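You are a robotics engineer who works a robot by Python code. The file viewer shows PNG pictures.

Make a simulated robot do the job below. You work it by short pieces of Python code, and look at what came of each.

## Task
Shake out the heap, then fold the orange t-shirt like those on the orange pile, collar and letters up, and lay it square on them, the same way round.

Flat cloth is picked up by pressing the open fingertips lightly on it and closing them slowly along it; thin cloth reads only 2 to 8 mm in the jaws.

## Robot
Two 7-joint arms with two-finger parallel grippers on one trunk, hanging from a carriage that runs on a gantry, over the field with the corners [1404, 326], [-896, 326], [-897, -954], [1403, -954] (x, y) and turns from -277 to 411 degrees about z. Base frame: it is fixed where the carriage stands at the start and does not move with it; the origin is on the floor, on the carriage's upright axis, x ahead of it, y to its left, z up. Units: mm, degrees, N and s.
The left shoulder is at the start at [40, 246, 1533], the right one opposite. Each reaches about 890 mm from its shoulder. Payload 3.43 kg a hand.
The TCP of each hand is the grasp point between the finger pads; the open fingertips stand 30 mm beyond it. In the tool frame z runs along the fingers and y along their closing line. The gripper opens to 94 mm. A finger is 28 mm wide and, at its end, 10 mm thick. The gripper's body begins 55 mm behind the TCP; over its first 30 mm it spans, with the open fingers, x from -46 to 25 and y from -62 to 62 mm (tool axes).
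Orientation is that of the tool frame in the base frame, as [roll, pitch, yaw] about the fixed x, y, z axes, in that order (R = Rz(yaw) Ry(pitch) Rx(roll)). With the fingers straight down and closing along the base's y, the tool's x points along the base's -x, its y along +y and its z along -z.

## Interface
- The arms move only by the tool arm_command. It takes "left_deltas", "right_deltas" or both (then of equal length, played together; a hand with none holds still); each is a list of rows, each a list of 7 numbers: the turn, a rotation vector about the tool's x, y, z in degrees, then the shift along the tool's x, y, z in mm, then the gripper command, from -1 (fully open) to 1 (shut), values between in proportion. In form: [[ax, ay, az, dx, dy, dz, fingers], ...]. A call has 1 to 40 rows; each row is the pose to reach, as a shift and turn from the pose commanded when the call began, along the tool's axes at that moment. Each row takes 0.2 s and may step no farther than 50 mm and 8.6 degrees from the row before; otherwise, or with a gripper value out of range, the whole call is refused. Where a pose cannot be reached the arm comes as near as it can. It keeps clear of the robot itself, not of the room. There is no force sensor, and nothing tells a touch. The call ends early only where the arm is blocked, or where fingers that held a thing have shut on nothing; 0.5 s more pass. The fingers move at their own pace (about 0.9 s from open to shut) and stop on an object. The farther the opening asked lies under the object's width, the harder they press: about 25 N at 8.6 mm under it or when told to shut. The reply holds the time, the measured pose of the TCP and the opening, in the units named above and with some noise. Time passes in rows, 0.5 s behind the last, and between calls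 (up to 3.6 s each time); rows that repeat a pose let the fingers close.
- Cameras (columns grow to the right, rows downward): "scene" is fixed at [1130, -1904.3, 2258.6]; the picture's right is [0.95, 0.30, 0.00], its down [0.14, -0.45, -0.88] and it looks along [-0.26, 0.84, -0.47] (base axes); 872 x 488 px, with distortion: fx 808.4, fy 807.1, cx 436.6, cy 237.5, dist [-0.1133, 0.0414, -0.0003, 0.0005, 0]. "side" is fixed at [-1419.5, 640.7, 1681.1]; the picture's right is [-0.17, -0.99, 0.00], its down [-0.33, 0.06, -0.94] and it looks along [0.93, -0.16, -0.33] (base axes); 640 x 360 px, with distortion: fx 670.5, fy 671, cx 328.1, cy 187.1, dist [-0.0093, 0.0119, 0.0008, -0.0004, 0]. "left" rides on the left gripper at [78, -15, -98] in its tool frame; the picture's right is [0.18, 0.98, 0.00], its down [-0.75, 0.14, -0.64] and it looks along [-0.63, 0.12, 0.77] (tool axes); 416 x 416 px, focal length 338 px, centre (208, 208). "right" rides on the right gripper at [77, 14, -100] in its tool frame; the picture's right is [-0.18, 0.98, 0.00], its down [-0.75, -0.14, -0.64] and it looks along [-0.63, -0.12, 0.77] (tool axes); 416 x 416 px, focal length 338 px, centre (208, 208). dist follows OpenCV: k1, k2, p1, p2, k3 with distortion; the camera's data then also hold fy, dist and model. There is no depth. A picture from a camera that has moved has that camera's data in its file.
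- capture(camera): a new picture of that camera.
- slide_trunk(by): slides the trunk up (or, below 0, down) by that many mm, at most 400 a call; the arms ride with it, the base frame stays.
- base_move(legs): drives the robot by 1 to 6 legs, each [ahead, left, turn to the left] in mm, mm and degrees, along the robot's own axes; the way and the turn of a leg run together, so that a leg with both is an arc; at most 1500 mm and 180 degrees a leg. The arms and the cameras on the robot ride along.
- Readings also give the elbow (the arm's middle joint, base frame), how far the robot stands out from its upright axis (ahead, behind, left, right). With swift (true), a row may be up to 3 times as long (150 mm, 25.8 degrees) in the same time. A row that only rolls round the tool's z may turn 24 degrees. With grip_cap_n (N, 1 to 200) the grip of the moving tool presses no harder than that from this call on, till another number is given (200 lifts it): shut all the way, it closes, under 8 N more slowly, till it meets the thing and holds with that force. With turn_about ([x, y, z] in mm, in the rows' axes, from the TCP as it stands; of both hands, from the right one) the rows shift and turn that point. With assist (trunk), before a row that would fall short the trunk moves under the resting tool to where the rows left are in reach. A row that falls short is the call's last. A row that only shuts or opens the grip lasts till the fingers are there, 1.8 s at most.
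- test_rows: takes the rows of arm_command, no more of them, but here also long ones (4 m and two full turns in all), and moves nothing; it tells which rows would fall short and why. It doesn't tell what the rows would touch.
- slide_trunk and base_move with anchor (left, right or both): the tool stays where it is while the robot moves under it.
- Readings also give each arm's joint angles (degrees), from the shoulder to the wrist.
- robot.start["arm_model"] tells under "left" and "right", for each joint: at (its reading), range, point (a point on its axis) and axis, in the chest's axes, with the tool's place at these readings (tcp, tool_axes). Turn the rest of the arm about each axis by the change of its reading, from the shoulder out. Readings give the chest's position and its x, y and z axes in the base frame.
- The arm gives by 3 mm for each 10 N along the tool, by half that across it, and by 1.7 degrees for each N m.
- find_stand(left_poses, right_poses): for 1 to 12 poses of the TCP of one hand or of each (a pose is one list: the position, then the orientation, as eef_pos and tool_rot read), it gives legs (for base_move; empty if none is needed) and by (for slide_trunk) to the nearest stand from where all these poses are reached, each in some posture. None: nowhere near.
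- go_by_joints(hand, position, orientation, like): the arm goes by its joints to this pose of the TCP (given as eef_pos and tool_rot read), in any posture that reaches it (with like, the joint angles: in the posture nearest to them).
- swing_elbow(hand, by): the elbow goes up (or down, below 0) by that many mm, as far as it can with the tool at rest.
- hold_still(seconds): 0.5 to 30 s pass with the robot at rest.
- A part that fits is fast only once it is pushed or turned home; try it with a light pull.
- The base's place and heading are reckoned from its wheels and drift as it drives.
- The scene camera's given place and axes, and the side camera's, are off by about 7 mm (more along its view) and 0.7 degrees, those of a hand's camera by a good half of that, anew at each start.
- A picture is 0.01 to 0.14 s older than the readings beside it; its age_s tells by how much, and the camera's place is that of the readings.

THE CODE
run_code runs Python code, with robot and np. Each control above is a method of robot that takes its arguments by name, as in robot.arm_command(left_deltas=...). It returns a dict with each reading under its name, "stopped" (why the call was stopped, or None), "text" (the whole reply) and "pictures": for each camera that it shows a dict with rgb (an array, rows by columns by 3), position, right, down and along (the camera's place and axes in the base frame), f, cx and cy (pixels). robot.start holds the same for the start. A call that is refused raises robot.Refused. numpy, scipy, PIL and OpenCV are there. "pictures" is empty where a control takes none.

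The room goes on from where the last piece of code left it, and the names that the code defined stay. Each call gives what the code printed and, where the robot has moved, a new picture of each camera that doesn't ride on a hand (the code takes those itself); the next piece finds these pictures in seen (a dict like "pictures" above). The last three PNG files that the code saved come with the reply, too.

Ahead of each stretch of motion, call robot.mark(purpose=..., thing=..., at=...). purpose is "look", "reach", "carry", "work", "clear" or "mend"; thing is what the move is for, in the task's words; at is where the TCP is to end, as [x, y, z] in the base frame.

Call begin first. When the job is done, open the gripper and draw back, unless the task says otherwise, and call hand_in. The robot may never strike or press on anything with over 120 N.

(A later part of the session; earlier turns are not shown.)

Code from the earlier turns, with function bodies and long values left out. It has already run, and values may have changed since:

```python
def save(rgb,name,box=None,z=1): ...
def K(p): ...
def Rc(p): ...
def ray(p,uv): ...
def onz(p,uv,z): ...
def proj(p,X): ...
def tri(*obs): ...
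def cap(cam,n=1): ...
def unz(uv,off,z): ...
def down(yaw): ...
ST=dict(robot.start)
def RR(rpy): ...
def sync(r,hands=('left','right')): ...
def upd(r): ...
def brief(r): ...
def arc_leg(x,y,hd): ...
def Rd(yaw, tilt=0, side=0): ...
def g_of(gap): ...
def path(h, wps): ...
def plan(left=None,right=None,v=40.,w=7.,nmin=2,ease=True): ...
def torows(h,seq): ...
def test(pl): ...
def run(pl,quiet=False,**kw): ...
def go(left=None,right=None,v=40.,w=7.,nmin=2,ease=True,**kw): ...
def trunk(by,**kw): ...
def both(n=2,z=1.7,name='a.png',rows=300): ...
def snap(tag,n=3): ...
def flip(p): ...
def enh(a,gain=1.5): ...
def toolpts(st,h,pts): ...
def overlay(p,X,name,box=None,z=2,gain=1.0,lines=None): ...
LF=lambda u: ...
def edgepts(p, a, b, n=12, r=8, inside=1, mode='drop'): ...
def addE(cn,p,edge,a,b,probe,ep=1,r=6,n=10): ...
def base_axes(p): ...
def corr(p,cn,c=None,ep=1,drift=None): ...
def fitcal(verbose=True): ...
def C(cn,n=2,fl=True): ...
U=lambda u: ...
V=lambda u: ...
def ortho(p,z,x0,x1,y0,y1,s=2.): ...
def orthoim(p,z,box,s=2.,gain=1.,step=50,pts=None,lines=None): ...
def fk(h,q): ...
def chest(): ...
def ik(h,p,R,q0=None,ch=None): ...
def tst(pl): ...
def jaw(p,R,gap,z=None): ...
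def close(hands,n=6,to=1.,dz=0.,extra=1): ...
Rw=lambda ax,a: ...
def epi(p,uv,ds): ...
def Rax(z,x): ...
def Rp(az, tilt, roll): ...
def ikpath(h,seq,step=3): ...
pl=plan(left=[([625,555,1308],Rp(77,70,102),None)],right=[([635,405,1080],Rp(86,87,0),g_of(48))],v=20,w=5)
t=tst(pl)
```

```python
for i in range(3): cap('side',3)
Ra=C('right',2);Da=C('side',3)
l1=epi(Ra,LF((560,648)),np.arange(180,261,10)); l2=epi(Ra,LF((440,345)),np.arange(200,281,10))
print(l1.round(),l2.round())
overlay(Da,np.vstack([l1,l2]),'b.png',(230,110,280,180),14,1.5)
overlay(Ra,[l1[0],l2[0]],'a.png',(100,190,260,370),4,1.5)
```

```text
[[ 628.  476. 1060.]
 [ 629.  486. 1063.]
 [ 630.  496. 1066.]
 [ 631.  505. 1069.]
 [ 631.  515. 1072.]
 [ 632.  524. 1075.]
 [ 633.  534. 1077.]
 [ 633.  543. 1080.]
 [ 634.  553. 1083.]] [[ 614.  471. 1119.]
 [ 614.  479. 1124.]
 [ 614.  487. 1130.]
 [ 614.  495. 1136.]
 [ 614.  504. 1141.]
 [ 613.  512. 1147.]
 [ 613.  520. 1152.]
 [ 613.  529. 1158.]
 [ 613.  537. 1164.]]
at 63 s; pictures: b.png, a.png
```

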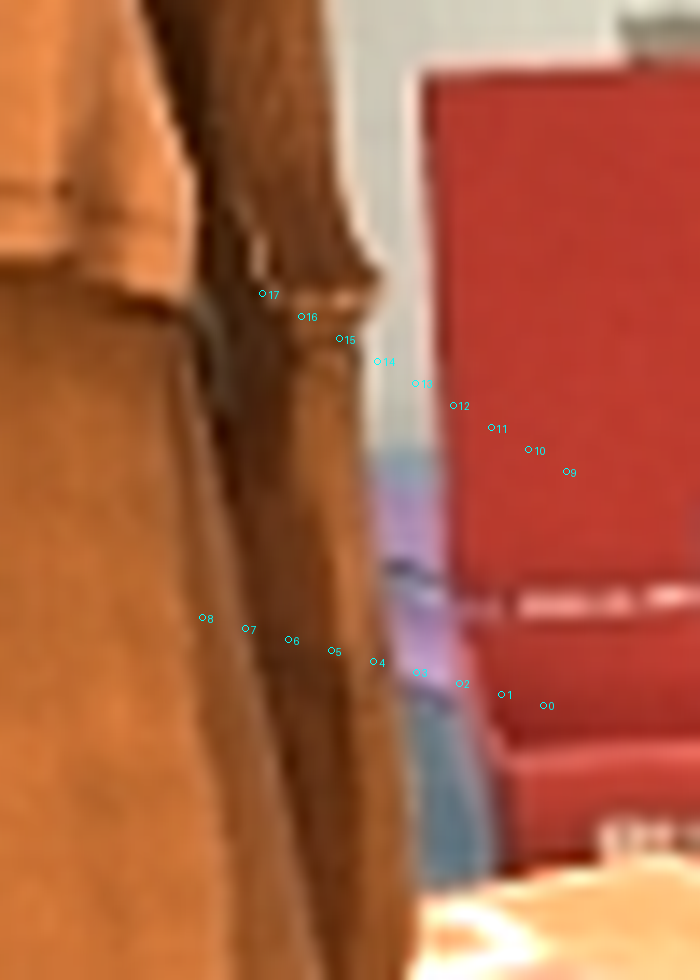

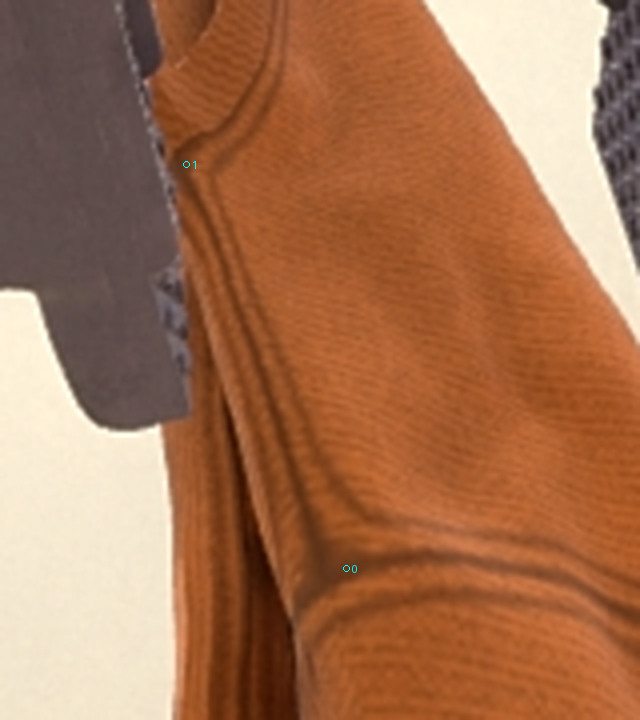

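```python
J=epi(Ra,(179.8,333.3),[219])[0]; print(J)
G=J+np.array([-3.3,.5,16.7])+[5,0,0]
Rg=Rp(78,88,-10); ap=Rg.apply([0,0,1]); print(Rg.apply([1,0,0]))
if Rg.apply([1,0,0])[0]<0: Rg=Rp(78,88,10)
pl=plan(right=[(G-ap*62,Rg,g_of(48)),(G-ap*4,Rg,None)],v=[30,22]); t=tst(pl); print(t[:200])
if 'every row' in t:
    run(pl); Rd_=C('right',1); Da=C('side',1)
    overlay(Rd_,None,'a.png',(0,116,416,416),3,1.4)
    overlay(Da,None,'b.png',(215,110,295,180),10,1.5)
```

```text
[ 627.21142452  513.98678968 1071.08309386]
[ 0.16270777 -0.06972173 -0.98420783]
every row is in reach
right err [-0.2 -0.1 -0.4] 0.2
t 65.0 stopped None
  left [625.3, 555.0, 1307.8] [110.2, -11.3, 162.8] gap 6.8 q [23.7, 7.0, -59.0, 111.4, 55.0, -55.7, -109.8] el [334.0, 210.0, 1229.0]
  right [627.9, 510.5, 1087.5] [-100.5, 79.7, -22.2] gap 47.4 q [2.4, -5.4, -52.3, 70.8, 63.9, 5.4, 1.3] el [783.0, 84.0, 1200.0]
  base [591.6, 13.2, 89.0] chest [591.4, 14.5, 1533.5]
at 65 s; pictures: scene, side, a.png, b.png
```

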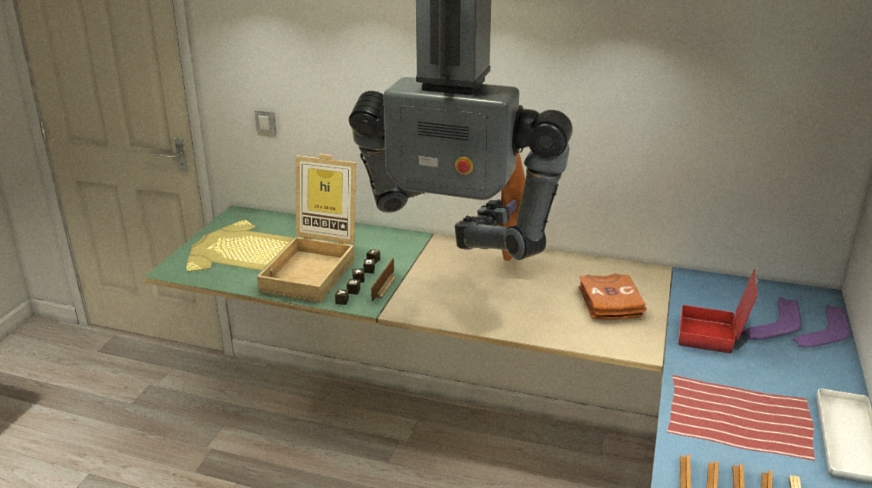

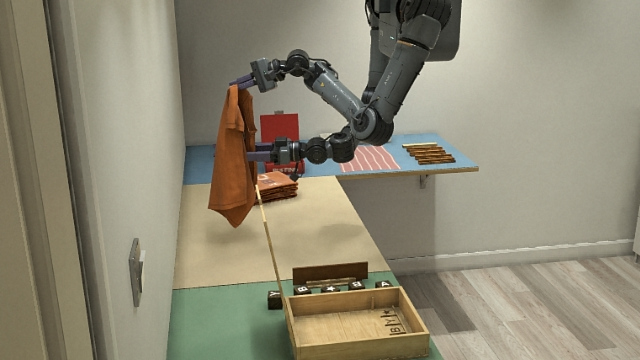

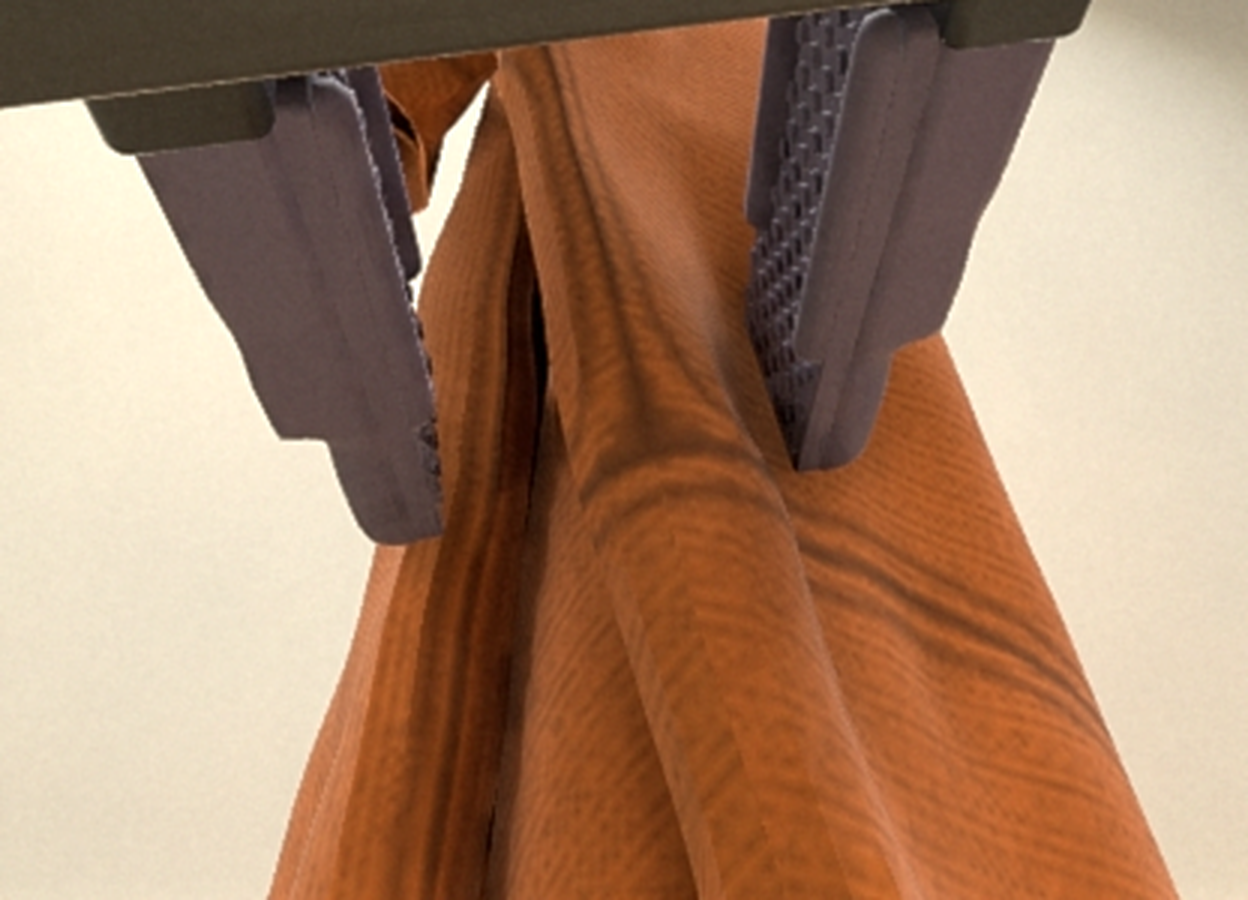

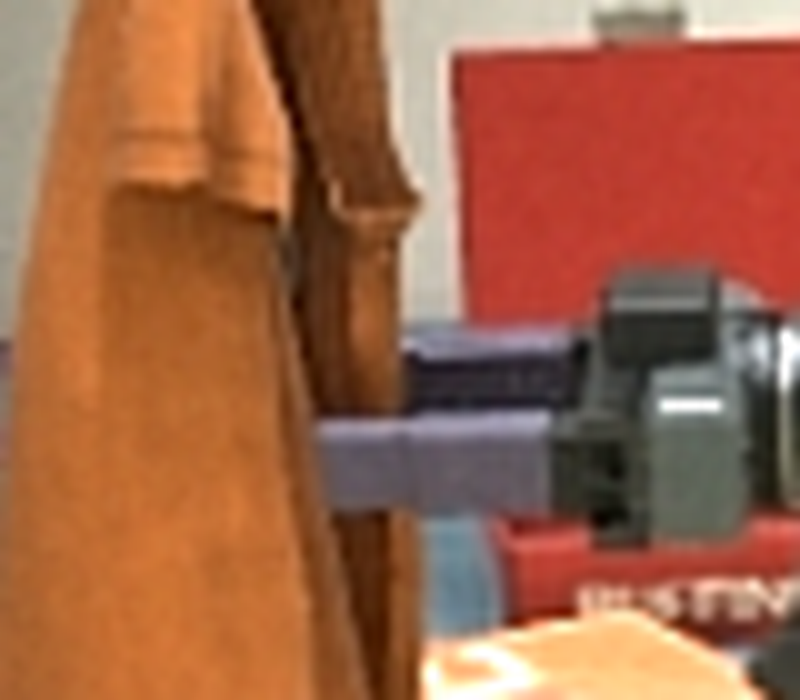

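```python
close(['right'],n=2,extra=0)
Re=C('right',1); overlay(Re,None,'a.png',(0,116,416,416),2,1.4)
XC=590
lw=[([560,570,1295],Rp(82,73,97),None),([XC-112,580,1265],Rp(88,75,92),None)]
rw=[([672,535,1160],Rp(85,83,-45),None),([XC+112,580,1265],Rp(92,75,-92),None)]
pl=plan(left=lw,right=rw,w=8,v=30); print(tst(pl)[:300]); ikpath('left',pl['left'],5);ikpath('right',pl['right'],5)
print([round(np.linalg.norm(a[0]+a[1].apply([0,0,15])-b[0]-b[1].apply([0,0,15]))) for a,b in zip(pl['left'],pl['right'])])
print(np.linalg.norm(toolpts(ST,'left',[[0,0,15]])-toolpts(ST,'right',[[0,0,15]])))
```

```text
right err [-0.2 -0.4 -0.4] 0.2
t 72.6 stopped None
  left [625.3, 555.1, 1307.8] [110.2, -11.3, 162.8] gap 6.8 q [23.7, 7.0, -59.0, 111.4, 55.0, -55.7, -109.7] el [334.0, 210.0, 1229.0]
  right [627.9, 510.2, 1087.5] [-100.5, 79.7, -22.2] gap 6.2 q [2.4, -5.4, -52.4, 70.9, 63.9, 5.4, 1.3] el [783.0, 84.0, 1200.0]
  base [591.6, 13.2, 89.0] chest [591.4, 14.5, 1533.5]
every row is in reach
left 0 [ 617.  557. 1307.] [  23.    8.  -58.  112.   55.  -55. -109.] 0.0 [ 330.  208. 1228.]
left 5 [ 548.  572. 1292.] [ 18.  15. -52. 114.  50. -50. -99.] 0.0 [ 288.  183. 1222.]
left 10 [ 484.  580. 1268.] [ 13.  20. -47. 115.  46. -45. -89.] 0.0 [ 251.  156. 1222.]
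left 11 [ 478.  580. 1265.] [ 13.  21. -46. 115.  46. -44. -88.] 0.0 [ 248.  153. 1221.]
right 0 [ 634.  513. 1096.] [  3.  -3. -53.  75.  63.   2.  -4.] 0.0 [ 797.   85. 1198.]
right 5 [ 678.  540. 1174.] [  8.  14. -58.  99.  59. -21. -45.] 0.0 [ 897.  115. 1205.]
right 10 [ 701.  576. 1257.] [ 20.  25. -58. 112.  51. -45. -78.] 0.0 [ 958.  174. 1240.]
right 11 [ 702.  580. 1265.] [ 22.  25. -58. 112.  50. -48. -80.] 0.0 [ 962.  181. 1245.]
[211, 198, 188, 181, 177, 175, 178, 183, 192, 203, 217, 223]
220.16080317396737
at 73 s; pictures: scene, side, a.png
```

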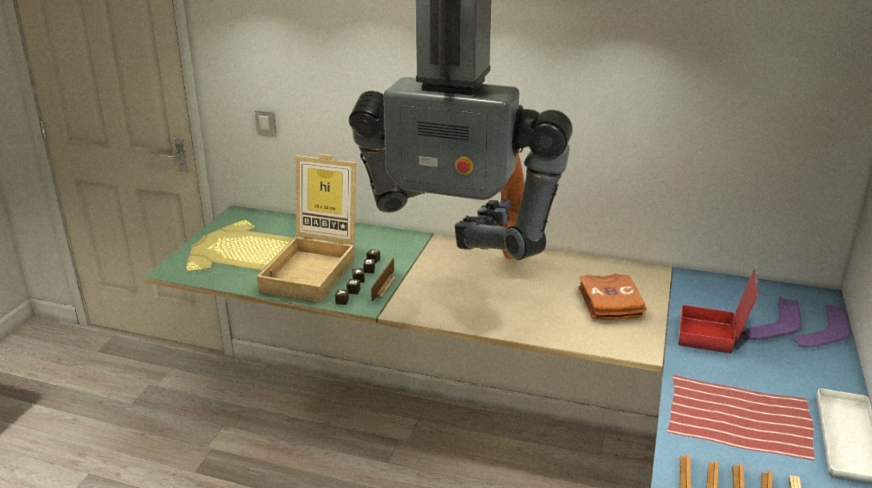

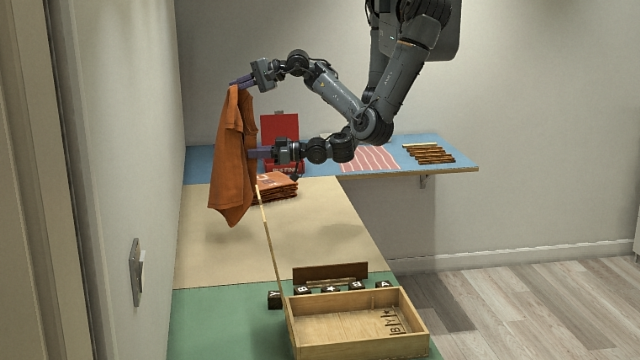

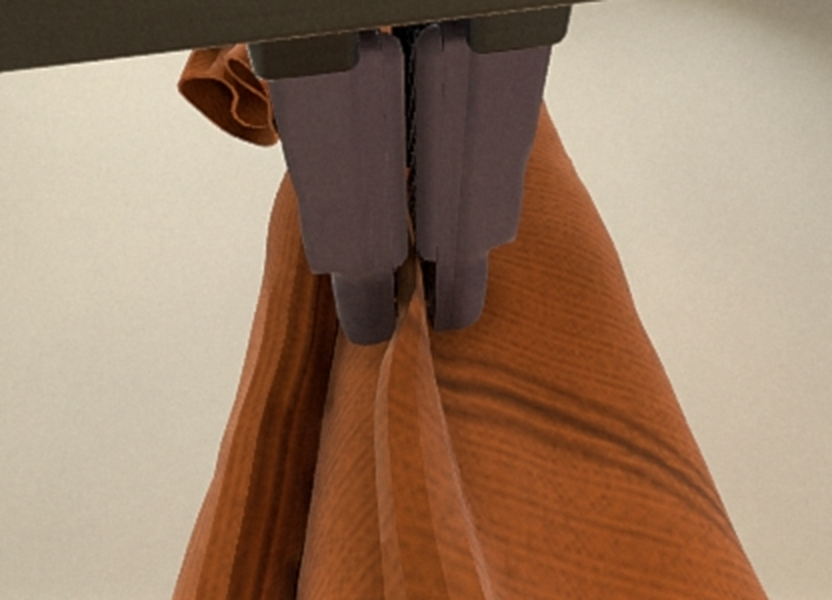

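```python
def hold(y,z,tilt,half=113,toe=10,xc=None):
    xc=XC if xc is None else xc; out={}
    for h,sg in(('left',-1),('right',1)):
        R=Rw('x',tilt)*Rw('y',sg*toe)*Rd(180 if h=='left' else 0)
        out[h]=(np.array([xc+sg*half,y,z])-R.apply([0,0,15]),R,None)
    return out
H=hold(590,1262,72); print([H[h][1].apply([0,0,1]).round(2) for h in H])
pl=plan(left=[lw[0],H['left']],right=[rw[0],H['right']],w=8,v=30); t=tst(pl); print(t[:300])
if 'every row' in t:
    robot.mark(purpose='work',thing='spread the orange t-shirt by its shoulders',at=list(H['right'][0]))
    run(pl)
    for i in range(3): cap('side',3)
    La=C('left',1);Ra=C('right',1);Da=C('side',1);Sa=C('scene',1)
    save(np.clip(np.hstack([La['rgb'][116:],Ra['rgb'][116:]])*1.3,0,255),'a.png',None,2)
    overlay(Da,None,'b.png',(190,70,300,235),6,1.4)
    overlay(Sa,None,'c.png',(430,150,570,280),6,1.4)
```

```text
[array([ 0.17,  0.94, -0.3 ]), array([-0.17,  0.94, -0.3 ])]
every row is in reach
left err [0.7 0.  0.5] 0.3
right err [ 0.5  0.  -0.2] 0.3
t 79.9 stopped None
  left [475.1, 576.0, 1267.1] [107.9, 2.9, 170.4] gap 6.8 q [9.5, 25.9, -37.7, 118.6, 23.0, -47.2, -69.5] el [217.0, 138.0, 1229.0]
  right [706.1, 576.0, 1266.4] [-107.7, 3.3, 9.4] gap 6.2 q [21.9, 33.9, -53.5, 116.6, 27.6, -49.2, -57.7] el [1009.0, 174.0, 1266.0]
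  base [591.7, 13.2, 89.0] chest [591.6, 14.5, 1533.3]
at 81 s; pictures: scene, side, a.png, b.png, c.png
```

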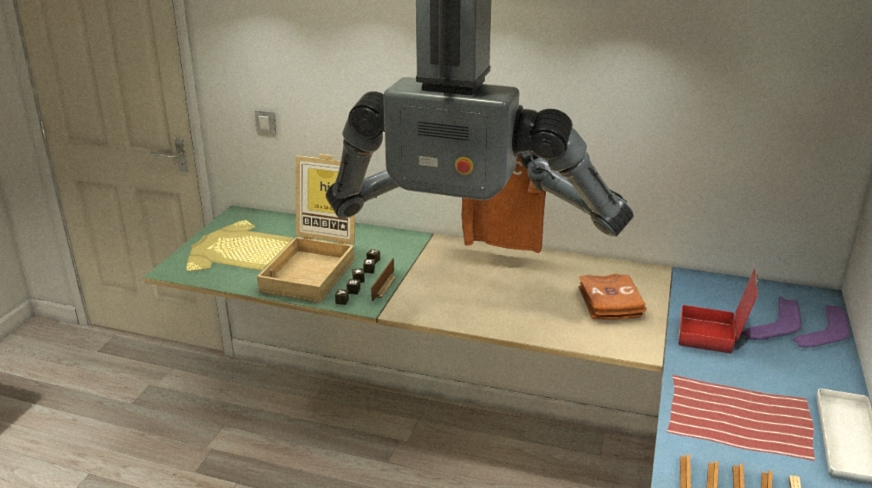

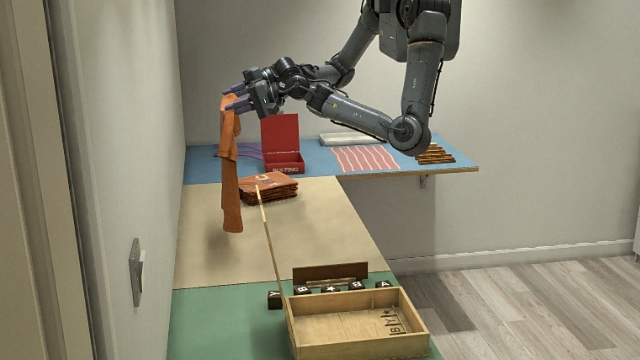

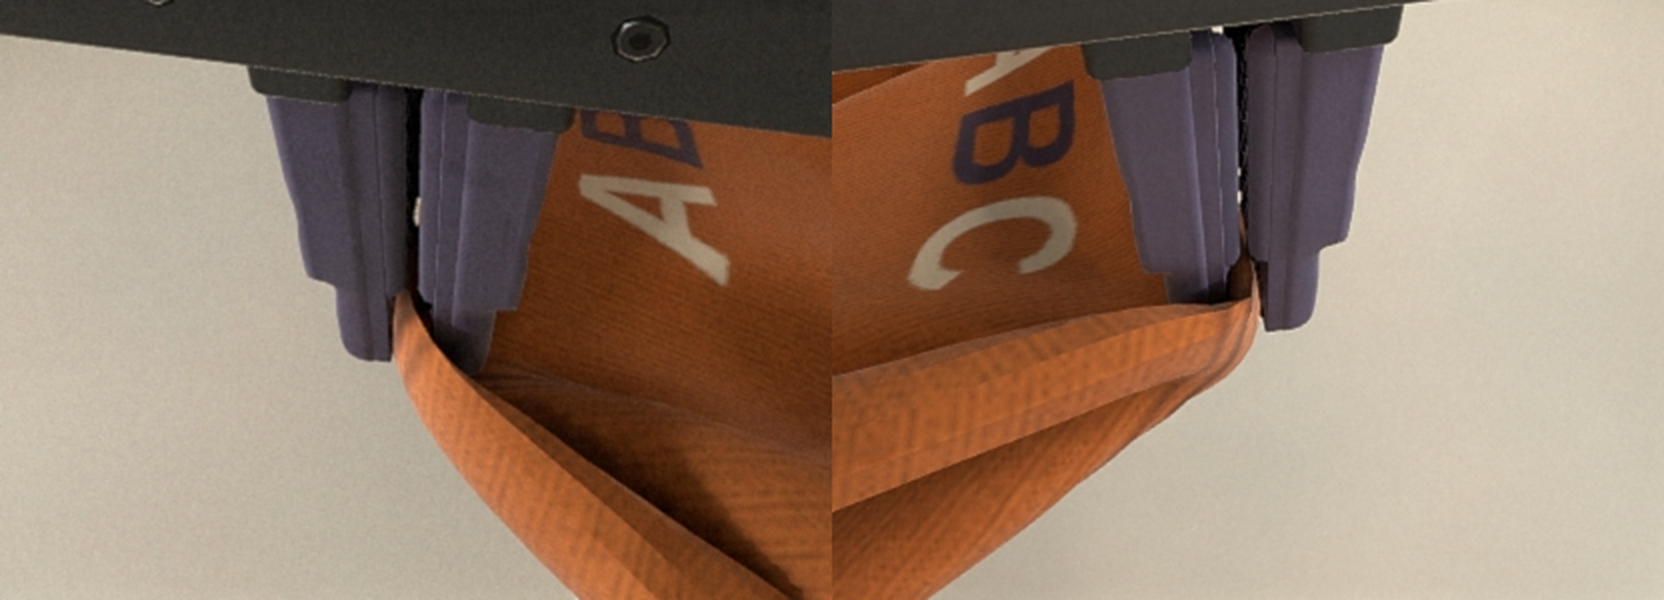

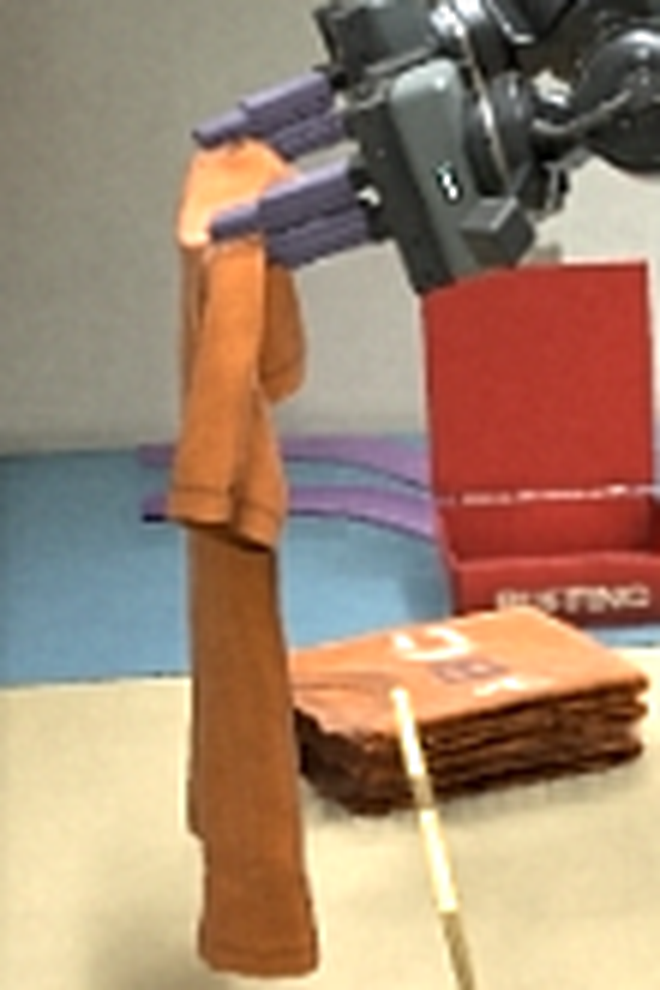

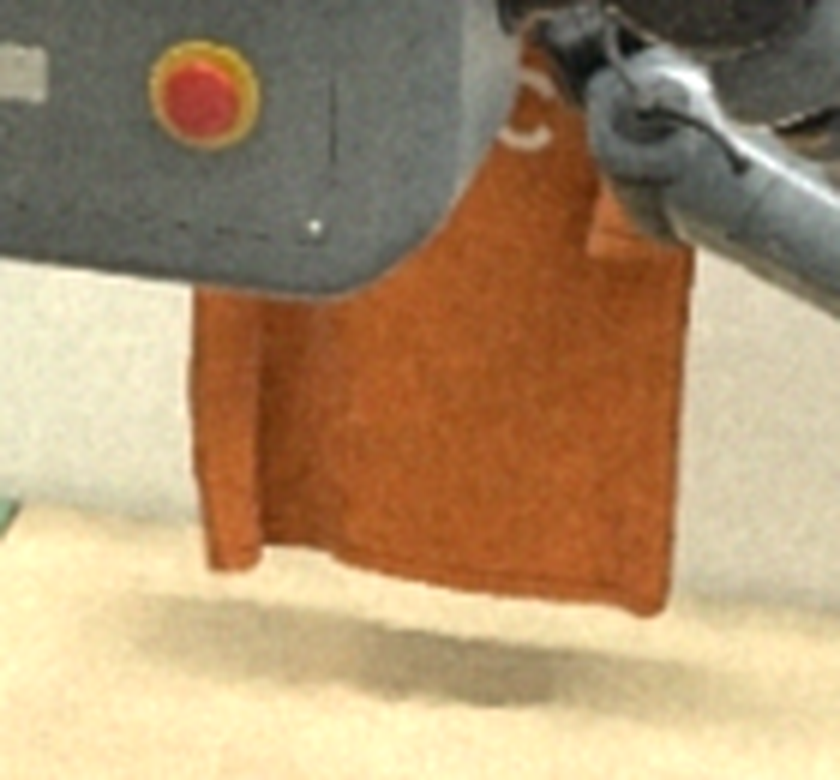

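```python
def holdseq(states):
    pl={'left':[],'right':[]}
    for s_ in states:
        H=hold(*s_)
        for h in pl: pl[h].append((H[h][0],H[h][1],1.))
    return pl
sts=[(580,1275,66,115),(560,1310,64,117),(590,1235,56,117),(550,1315,66,117),(590,1235,56,117),(550,1315,66,117),(585,1240,56,117),(575,1255,56,117),(575,1255,56,117)]
pl=holdseq(sts)
r=robot.test_rows(**{h+'_deltas':torows(h,q) for h,q in pl.items()}); t=r['text']; print(t[:300])
if 'every row' in t:
    robot.mark(purpose='work',thing='shake out the orange t-shirt',at=list(pl['right'][-1][0]))
    run(pl,swift=True)
    for i in range(5): cap('side',3)
    La=C('left',1);Ra=C('right',1);Da=C('side',1);Sa=C('scene',1)
    save(np.clip(np.hstack([La['rgb'][116:],Ra['rgb'][116:]])*1.3,0,255),'a.png',None,2)
    overlay(Da,None,'b.png',(190,70,300,245),5,1.4)
    overlay(Sa,None,'c.png',(430,150,570,280),6,1.4)
```

```text
every row is in reach
left err [ 0.4 -0.2  0.4] 0.1
right err [ 0.5  0.5 -0.3] 0.3
t 87.4 stopped None
  left [470.8, 562.6, 1263.7] [123.6, 5.6, 171.8] gap 6.8 q [7.3, 16.3, -22.6, 121.6, -3.4, -67.1, -59.6] el [264.0, 130.9, 1212.0]
  right [710.1, 563.3, 1263.0] [-123.4, 5.6, 8.5] gap 5.9 q [16.1, 25.9, -31.8, 119.6, -13.1, -65.5, -38.5] el [974.0, 160.0, 1241.0]
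  base [591.7, 13.2, 89.0] chest [591.5, 14.5, 1533.7]
at 89 s; pictures: scene, side, a.png, b.png, c.png
```

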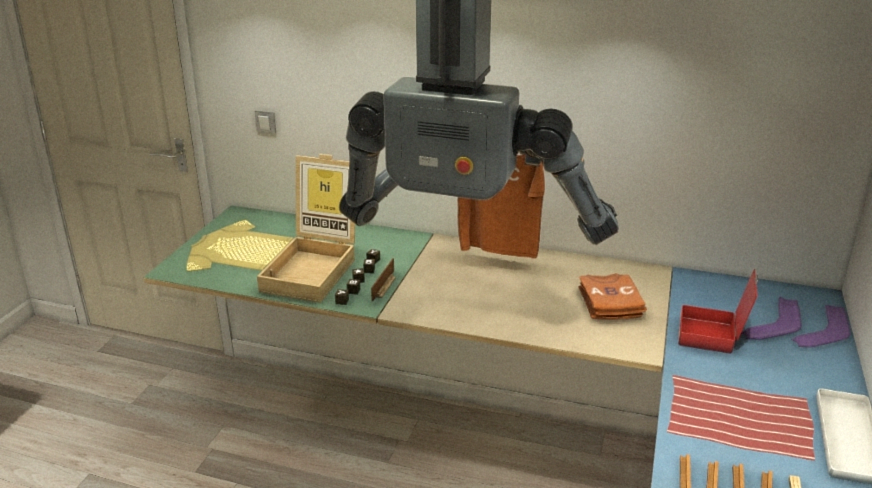

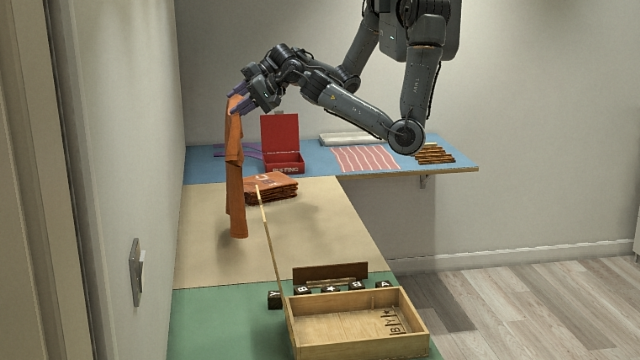

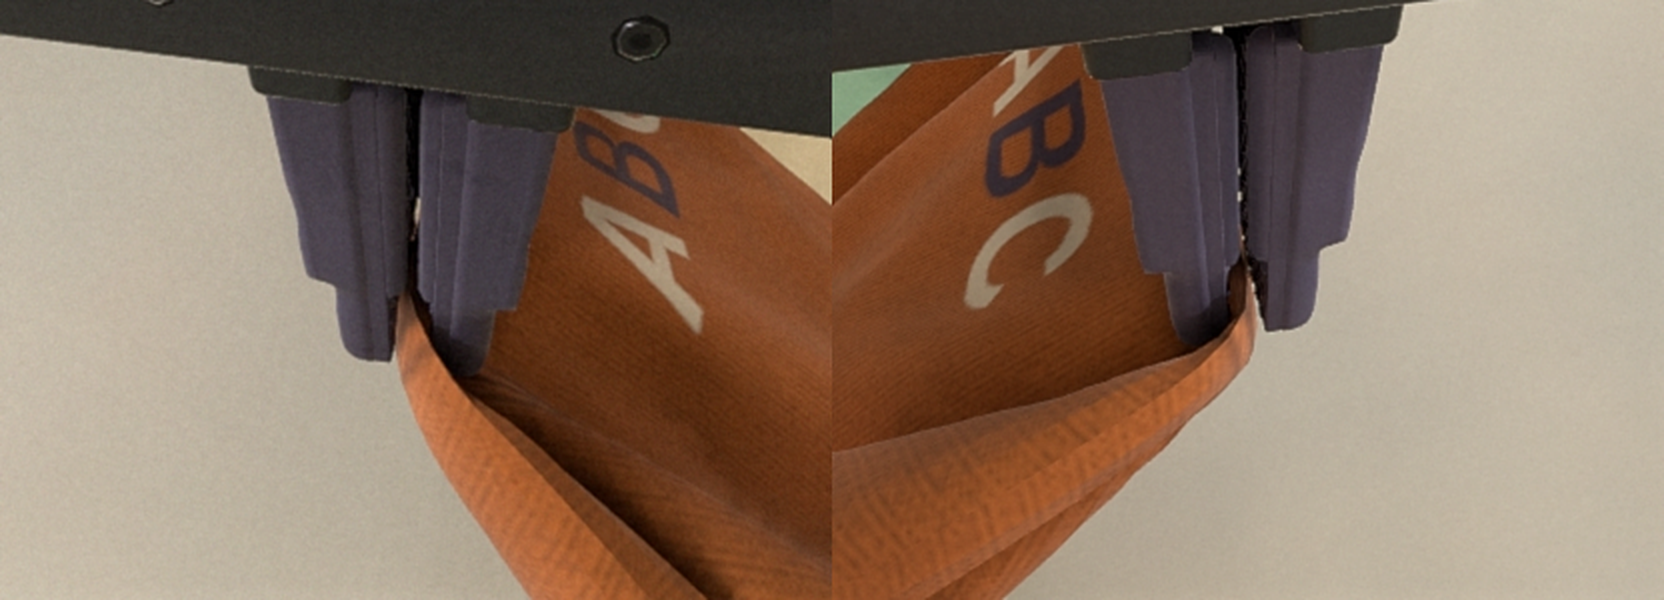

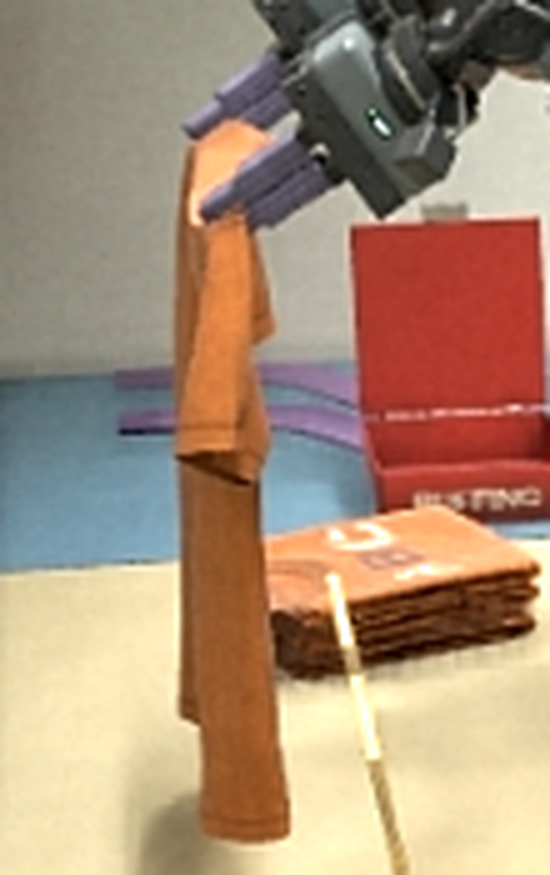

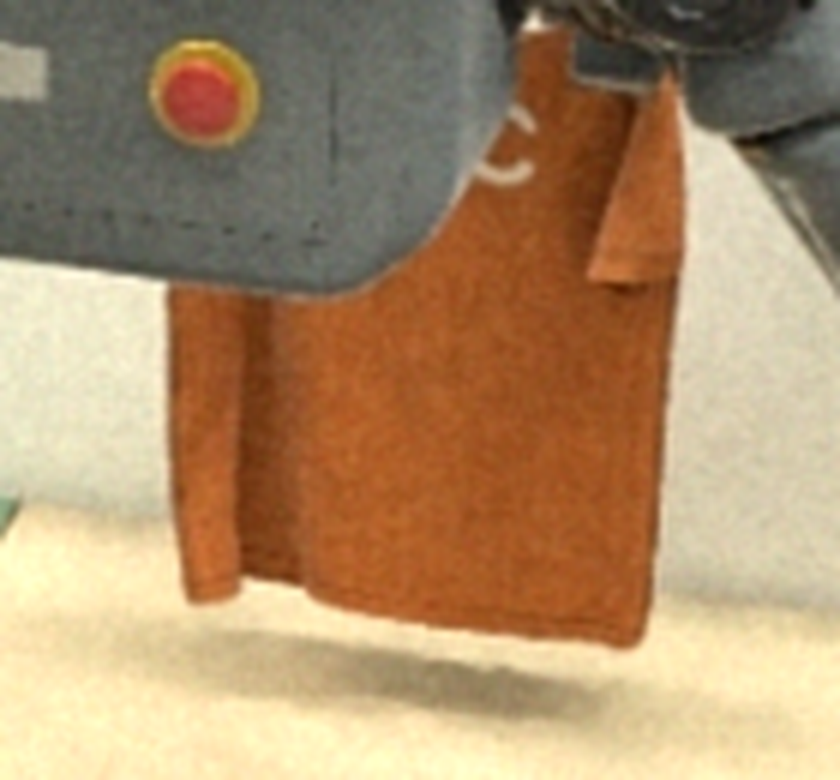

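```python
def hold2(y,z,tilt,vz=0,half=104,toe=10,xc=None):
    xc=XC if xc is None else xc; out={}
    for h,sg in(('left',-1),('right',1)):
        R=Rw('z',sg*vz)*Rw('x',tilt)*Rw('y',sg*toe)*Rd(180 if h=='left' else 0)
        out[h]=(np.array([xc+sg*half,y,z])-R.apply([-14,0,6]),R,1.)
    return out
def seq2(states):
    Hs=[hold2(*s_) for s_ in states]; return {h:[H[h] for H in Hs] for h in('left','right')}
print([toolpts(ST,h,[[-14,0,6]]).round() for h in('left','right')])
sts=[(580,1270,55,10),(595,1290,54,24),(610,1305,54,36),(600,1245,52,42),(630,1300,54,44),(615,1250,52,44),(625,1255,52,44),(625,1255,52,44)]
pl=seq2(sts)
print(pl['left'][-1][1].apply([[0,0,1],[1,0,0]]).round(2))
t=tst(pl); print(t[:300]); ikpath('left',pl['left'],2); ikpath('right',pl['right'],2)
```

```text
[array([[ 486.,  566., 1262.]]), array([[ 695.,  566., 1261.]])]
[[ 0.66  0.44 -0.61]
 [-0.61  0.78 -0.11]]
every row is in reach
left 0 [ 471.  580. 1272.] [ 10.   2.  -2. 117. -46. -65. -49.] 0.0 [ 335.  148. 1206.]
left 2 [ 472.  616. 1307.] [ 34.  26. -15. 100. -72. -30. -24.] 0.0 [ 208.  260. 1297.]
left 4 [ 473.  638. 1302.] [ 41.  28. -19.  90. -72. -20. -31.] 0.0 [ 202.  283. 1322.]
left 6 [ 473.  633. 1257.] [ 37.  27. -21.  88. -69. -21. -35.] 0.0 [ 204.  270. 1308.]
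left 7 [ 473.  633. 1257.] [ 37.  27. -21.  88. -69. -21. -35.] 0.0 [ 204.  270. 1308.]
right 0 [ 709.  580. 1272.] [ 19.  22. -20. 115. -44. -58. -25.] 0.0 [ 958.  181. 1243.]
right 2 [ 708.  616. 1307.] [ 36.  24. -17.  98. -72. -31. -25.] 0.0 [ 970.  258. 1299.]
right 4 [ 707.  638. 1302.] [ 43.  25. -21.  87. -72. -21. -33.] 0.0 [ 974.  281. 1324.]
right 6 [ 707.  633. 1257.] [ 39.  24. -22.  85. -69. -22. -37.] 0.0 [ 972.  268. 1309.]
right 7 [ 707.  633. 1257.] [ 39.  24. -22.  85. -69. -22. -37.] 0.0 [ 971.  268. 1308.]
at 90 s; pictures: scene, side
```

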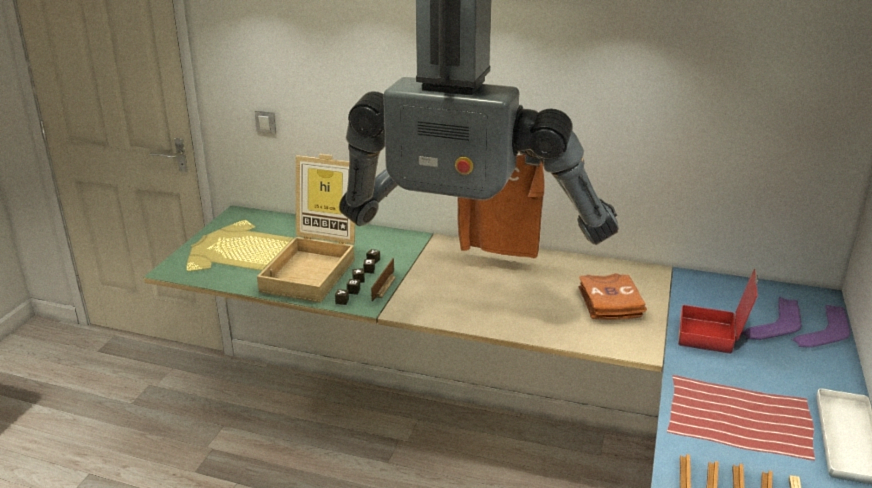

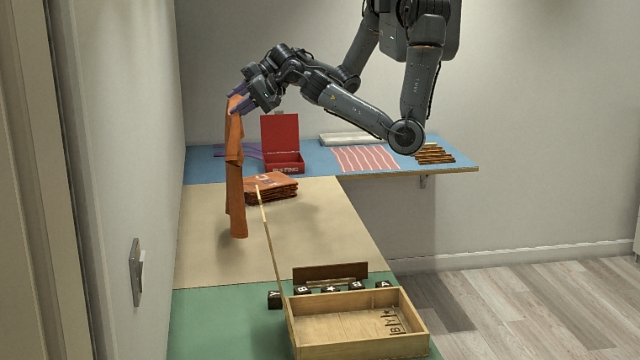

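```python
n=7
sts=[(566+(620-566)*(i+1)/n,1262+(1290-1262)*(i+1)/n,56+6*np.sin(np.pi*(i+1)/n),42*(i+1)/n) for i in range(n)]
sts+=[(605,1240,54,42),(630,1305,56,42),(610,1240,54,42),(625,1255,54,42)]
pl=seq2(sts); t=tst(pl); print(t[:300])
if 'every row' in t:
    robot.mark(purpose='work',thing='shake out the orange t-shirt',at=list(pl['right'][-1][0]))
    run(pl,swift=True)
    for i in range(5): cap('side',3)
    La=C('left',1);Ra=C('right',1);Da=C('side',1);Sa=C('scene',1)
    save(np.clip(np.hstack([La['rgb'][116:],Ra['rgb'][116:]])*1.3,0,255),'a.png',None,2)
    overlay(Da,None,'b.png',(180,70,290,245),5,1.4)
    overlay(Sa,None,'c.png',(430,150,570,280),6,1.4)
```

```text
every row is in reach
left err [0.7 0.2 0.6] 0.2
right err [-0.3  0.2  0.1] 0.2
t 92.5 stopped None
  left [473.8, 633.0, 1257.6] [125.5, 5.9, 130.0] gap 6.5 q [34.6, 27.0, -19.0, 90.2, -66.4, -22.1, -35.6] el [205.0, 260.0, 1298.0]
  right [706.6, 633.0, 1257.1] [-125.7, 5.9, 50.2] gap 5.9 q [36.9, 24.5, -21.3, 87.5, -66.6, -22.4, -37.0] el [972.0, 259.0, 1301.0]
  base [591.6, 13.2, 89.0] chest [591.4, 14.6, 1533.2]
at 95 s; pictures: scene, side, a.png, b.png, c.png
```

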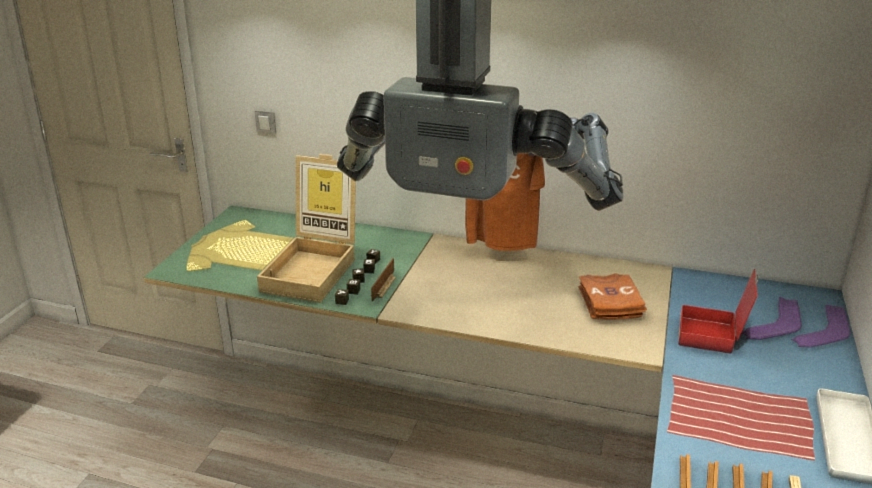

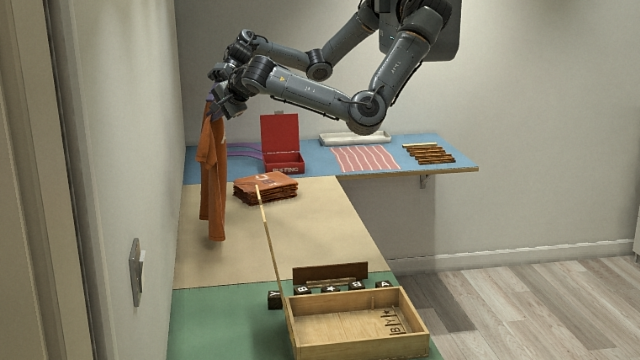

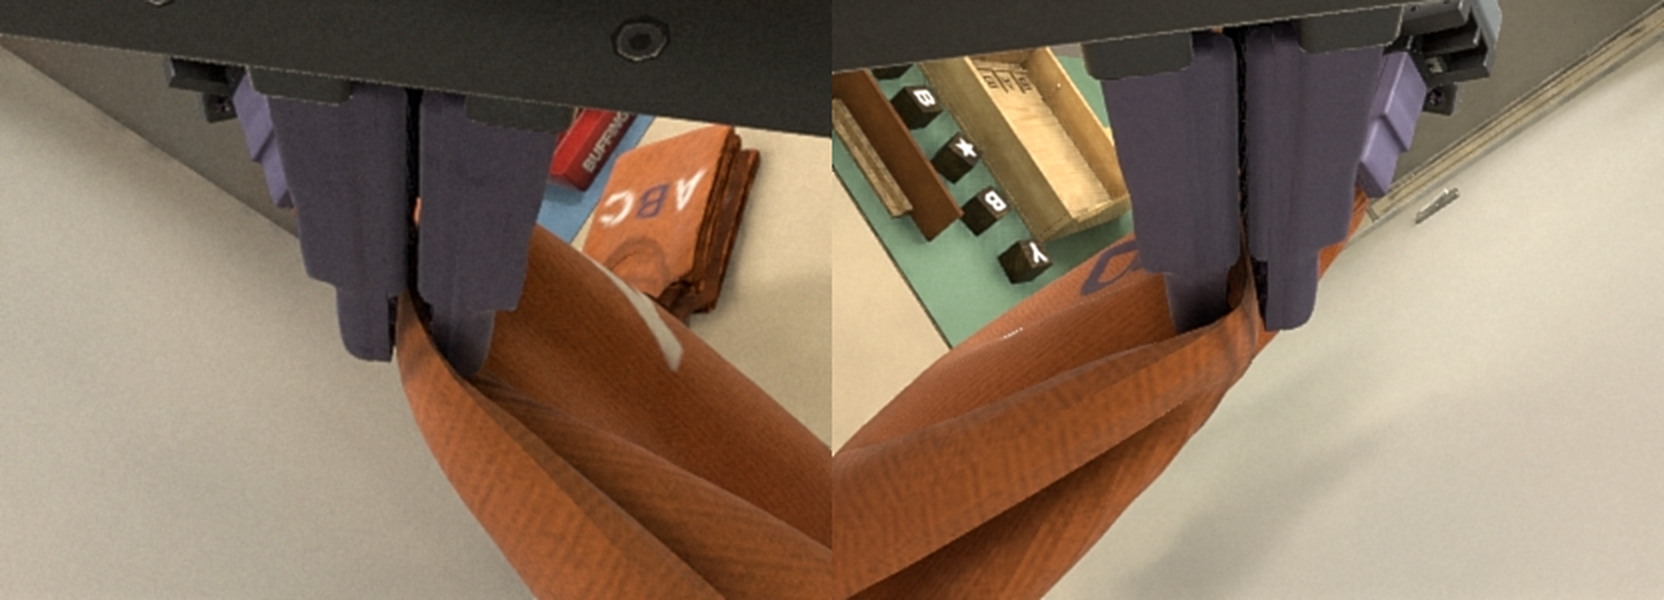

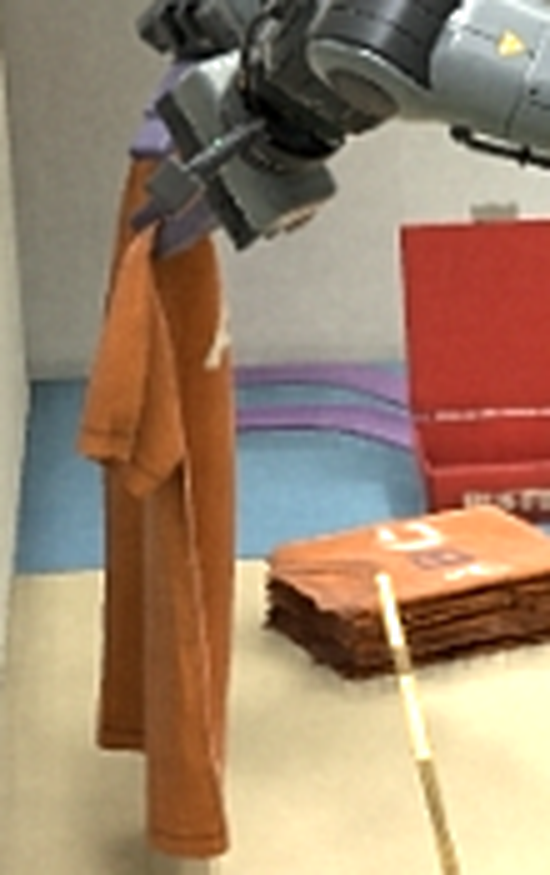

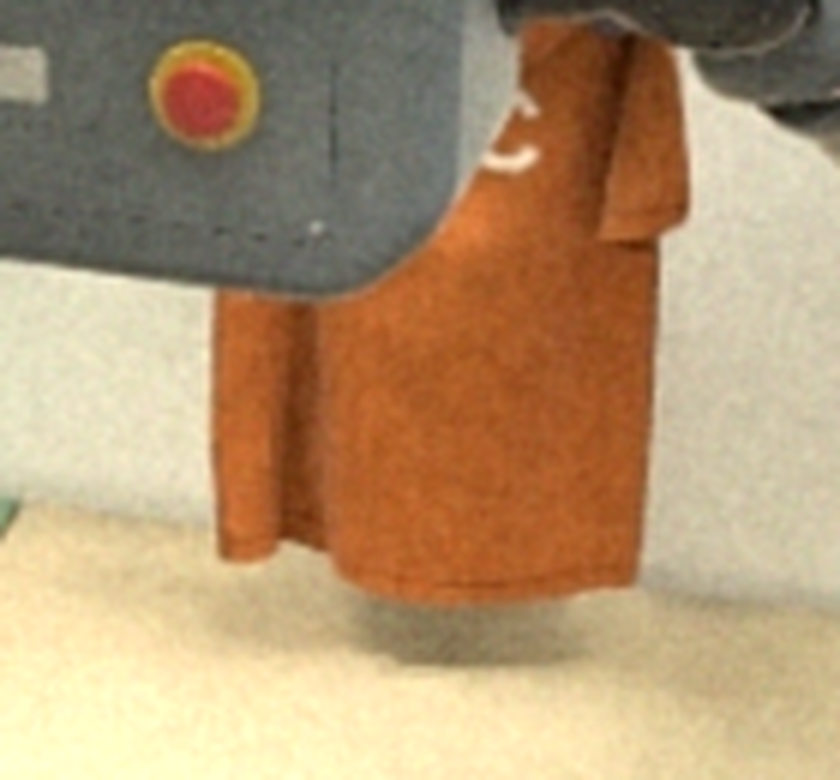

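```python
print(tri((Da,unz((190,855),(180,70),5)),(Sa,unz((245,560),(430,150),6))))
W=[(680,1232,54,36,104,10,555),(672,1170,52,30,105,10,560),(570,1085,50,20,105,10,598),(420,965,45,10,106,10,598),(300,875,40,4,106,10,592),(222,837,38,0,106,10,590)]
Hs=[hold2(*w) for w in W]
pl=plan(left=[H['left'] for H in Hs],right=[H['right'] for H in Hs],v=[35,28,32,35,32,25])
t=tst(pl); print(len(pl['left']),t[:300]); ikpath('left',pl['left'],5); ikpath('right',pl['right'],5)
```

```text
(array([482.1, 651.7, 854.7]), [1.8, 1.8])
24 every row is in reach
left 0 [ 459.  655. 1253.] [ 37.  27. -19.  85. -65. -21. -38.] 0.0 [ 205.  268. 1305.]
left 5 [ 449.  660. 1147.] [ 27.  25. -23.  82. -45. -27. -45.] 0.0 [ 218.  228. 1267.]
left 10 [ 478.  528. 1052.] [  3.  26. -30.  99. -17. -36. -51.] 0.0 [ 211.  104. 1224.]
left 15 [476. 394. 947.] [-14.  26. -38.  98.   9. -30. -61.] 0.0 [ 216.   10. 1223.]
left 20 [470. 272. 863.] [-24.  21. -42.  89.  21. -19. -63.] 0.0 [ 240.  -52. 1229.]
left 23 [469. 220. 840.] [-28.  20. -44.  85.  25. -14. -62.] 0.0 [ 250.  -72. 1234.]
right 0 [ 693.  655. 1253.] [ 39.  22. -23.  83. -63. -24. -39.] 0.0 [ 957.  271. 1304.]
right 5 [ 689.  660. 1147.] [ 30.  20. -29.  79. -41. -30. -46.] 0.0 [ 941.  235. 1267.]
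right 10 [ 718.  528. 1052.] [  5.  27. -32.  98. -19. -34. -49.] 0.0 [ 981.  103. 1229.]
right 15 [718. 394. 947.] [-12.  27. -39.  98.   7. -29. -59.] 0.0 [ 973.    6. 1224.]
right 20 [712. 272. 863.] [-22.  22. -45.  88.  21. -19. -62.] 0.0 [ 945.  -52. 1227.]
right 23 [711. 220. 840.] [-26.  20. -47.  84.  25. -15. -62.] 0.0 [ 933.  -74. 1231.]
at 98 s; pictures: scene, side
```

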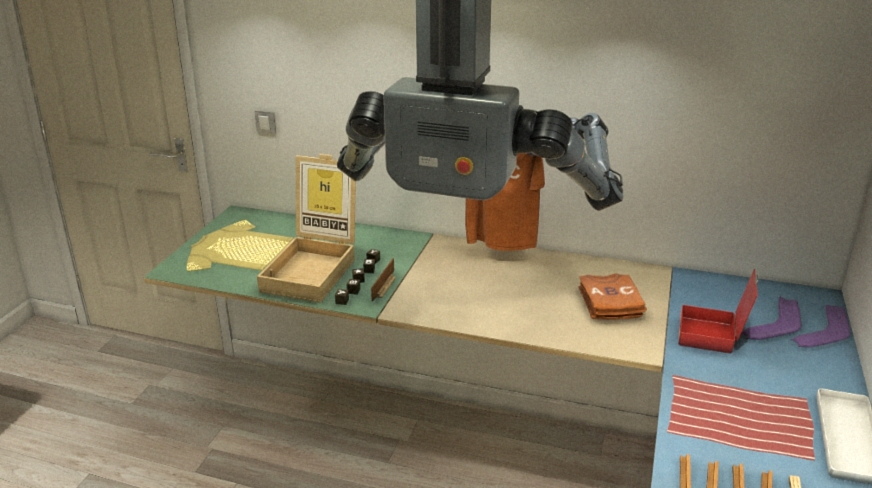

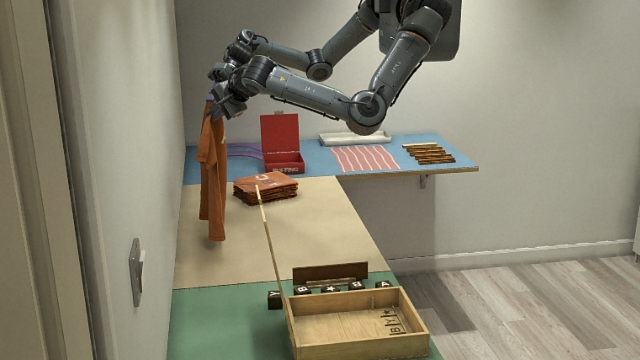

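```python
W=[(682,1235,54,36,104,10,555),(672,1195,52,30,105,10,558),(570,1105,50,20,105,10,596),(420,975,45,10,106,10,598),(300,880,40,4,106,10,592),(225,842,38,0,106,10,590)]
Hs=[hold2(*w) for w in W]
pl=plan(left=[H['left'] for H in Hs],right=[H['right'] for H in Hs],v=[28,24,32,35,32,25])
robot.mark(purpose='work',thing='lay the orange t-shirt flat, face down',at=list(pl['right'][-1][0]))
run(pl)
La=C('left',1);Ra=C('right',1);Da=C('side',2);Sa=C('scene',3)
save(np.clip(np.hstack([La['rgb'][116:],Ra['rgb'][116:]])*1.3,0,255),'a.png',None,2)
overlay(Da,None,'b.png',(180,170,400,290),6,1.2)
overlay(Sa,None,'c.png',(400,225,600,355),6,1.2)
```

```text
left err [ 0.8 -0.2 -0.1] 0.1
right err [-0.1  0.4  0.7] 0.3
t 103.6 stopped None
  left [470.0, 222.7, 844.6] [141.5, 7.9, 173.7] gap 6.5 q [-28.2, 19.8, -43.5, 85.6, 25.2, -14.5, -62.6] el [249.0, -73.0, 1236.0]
  right [710.7, 223.3, 845.4] [-141.6, 7.6, 6.3] gap 5.9 q [-26.5, 20.1, -45.2, 85.5, 24.9, -15.6, -63.1] el [931.0, -78.0, 1233.0]
  base [591.7, 13.2, 89.0] chest [591.4, 14.5, 1533.9]
at 104 s; pictures: scene, side, a.png, b.png, c.png
```

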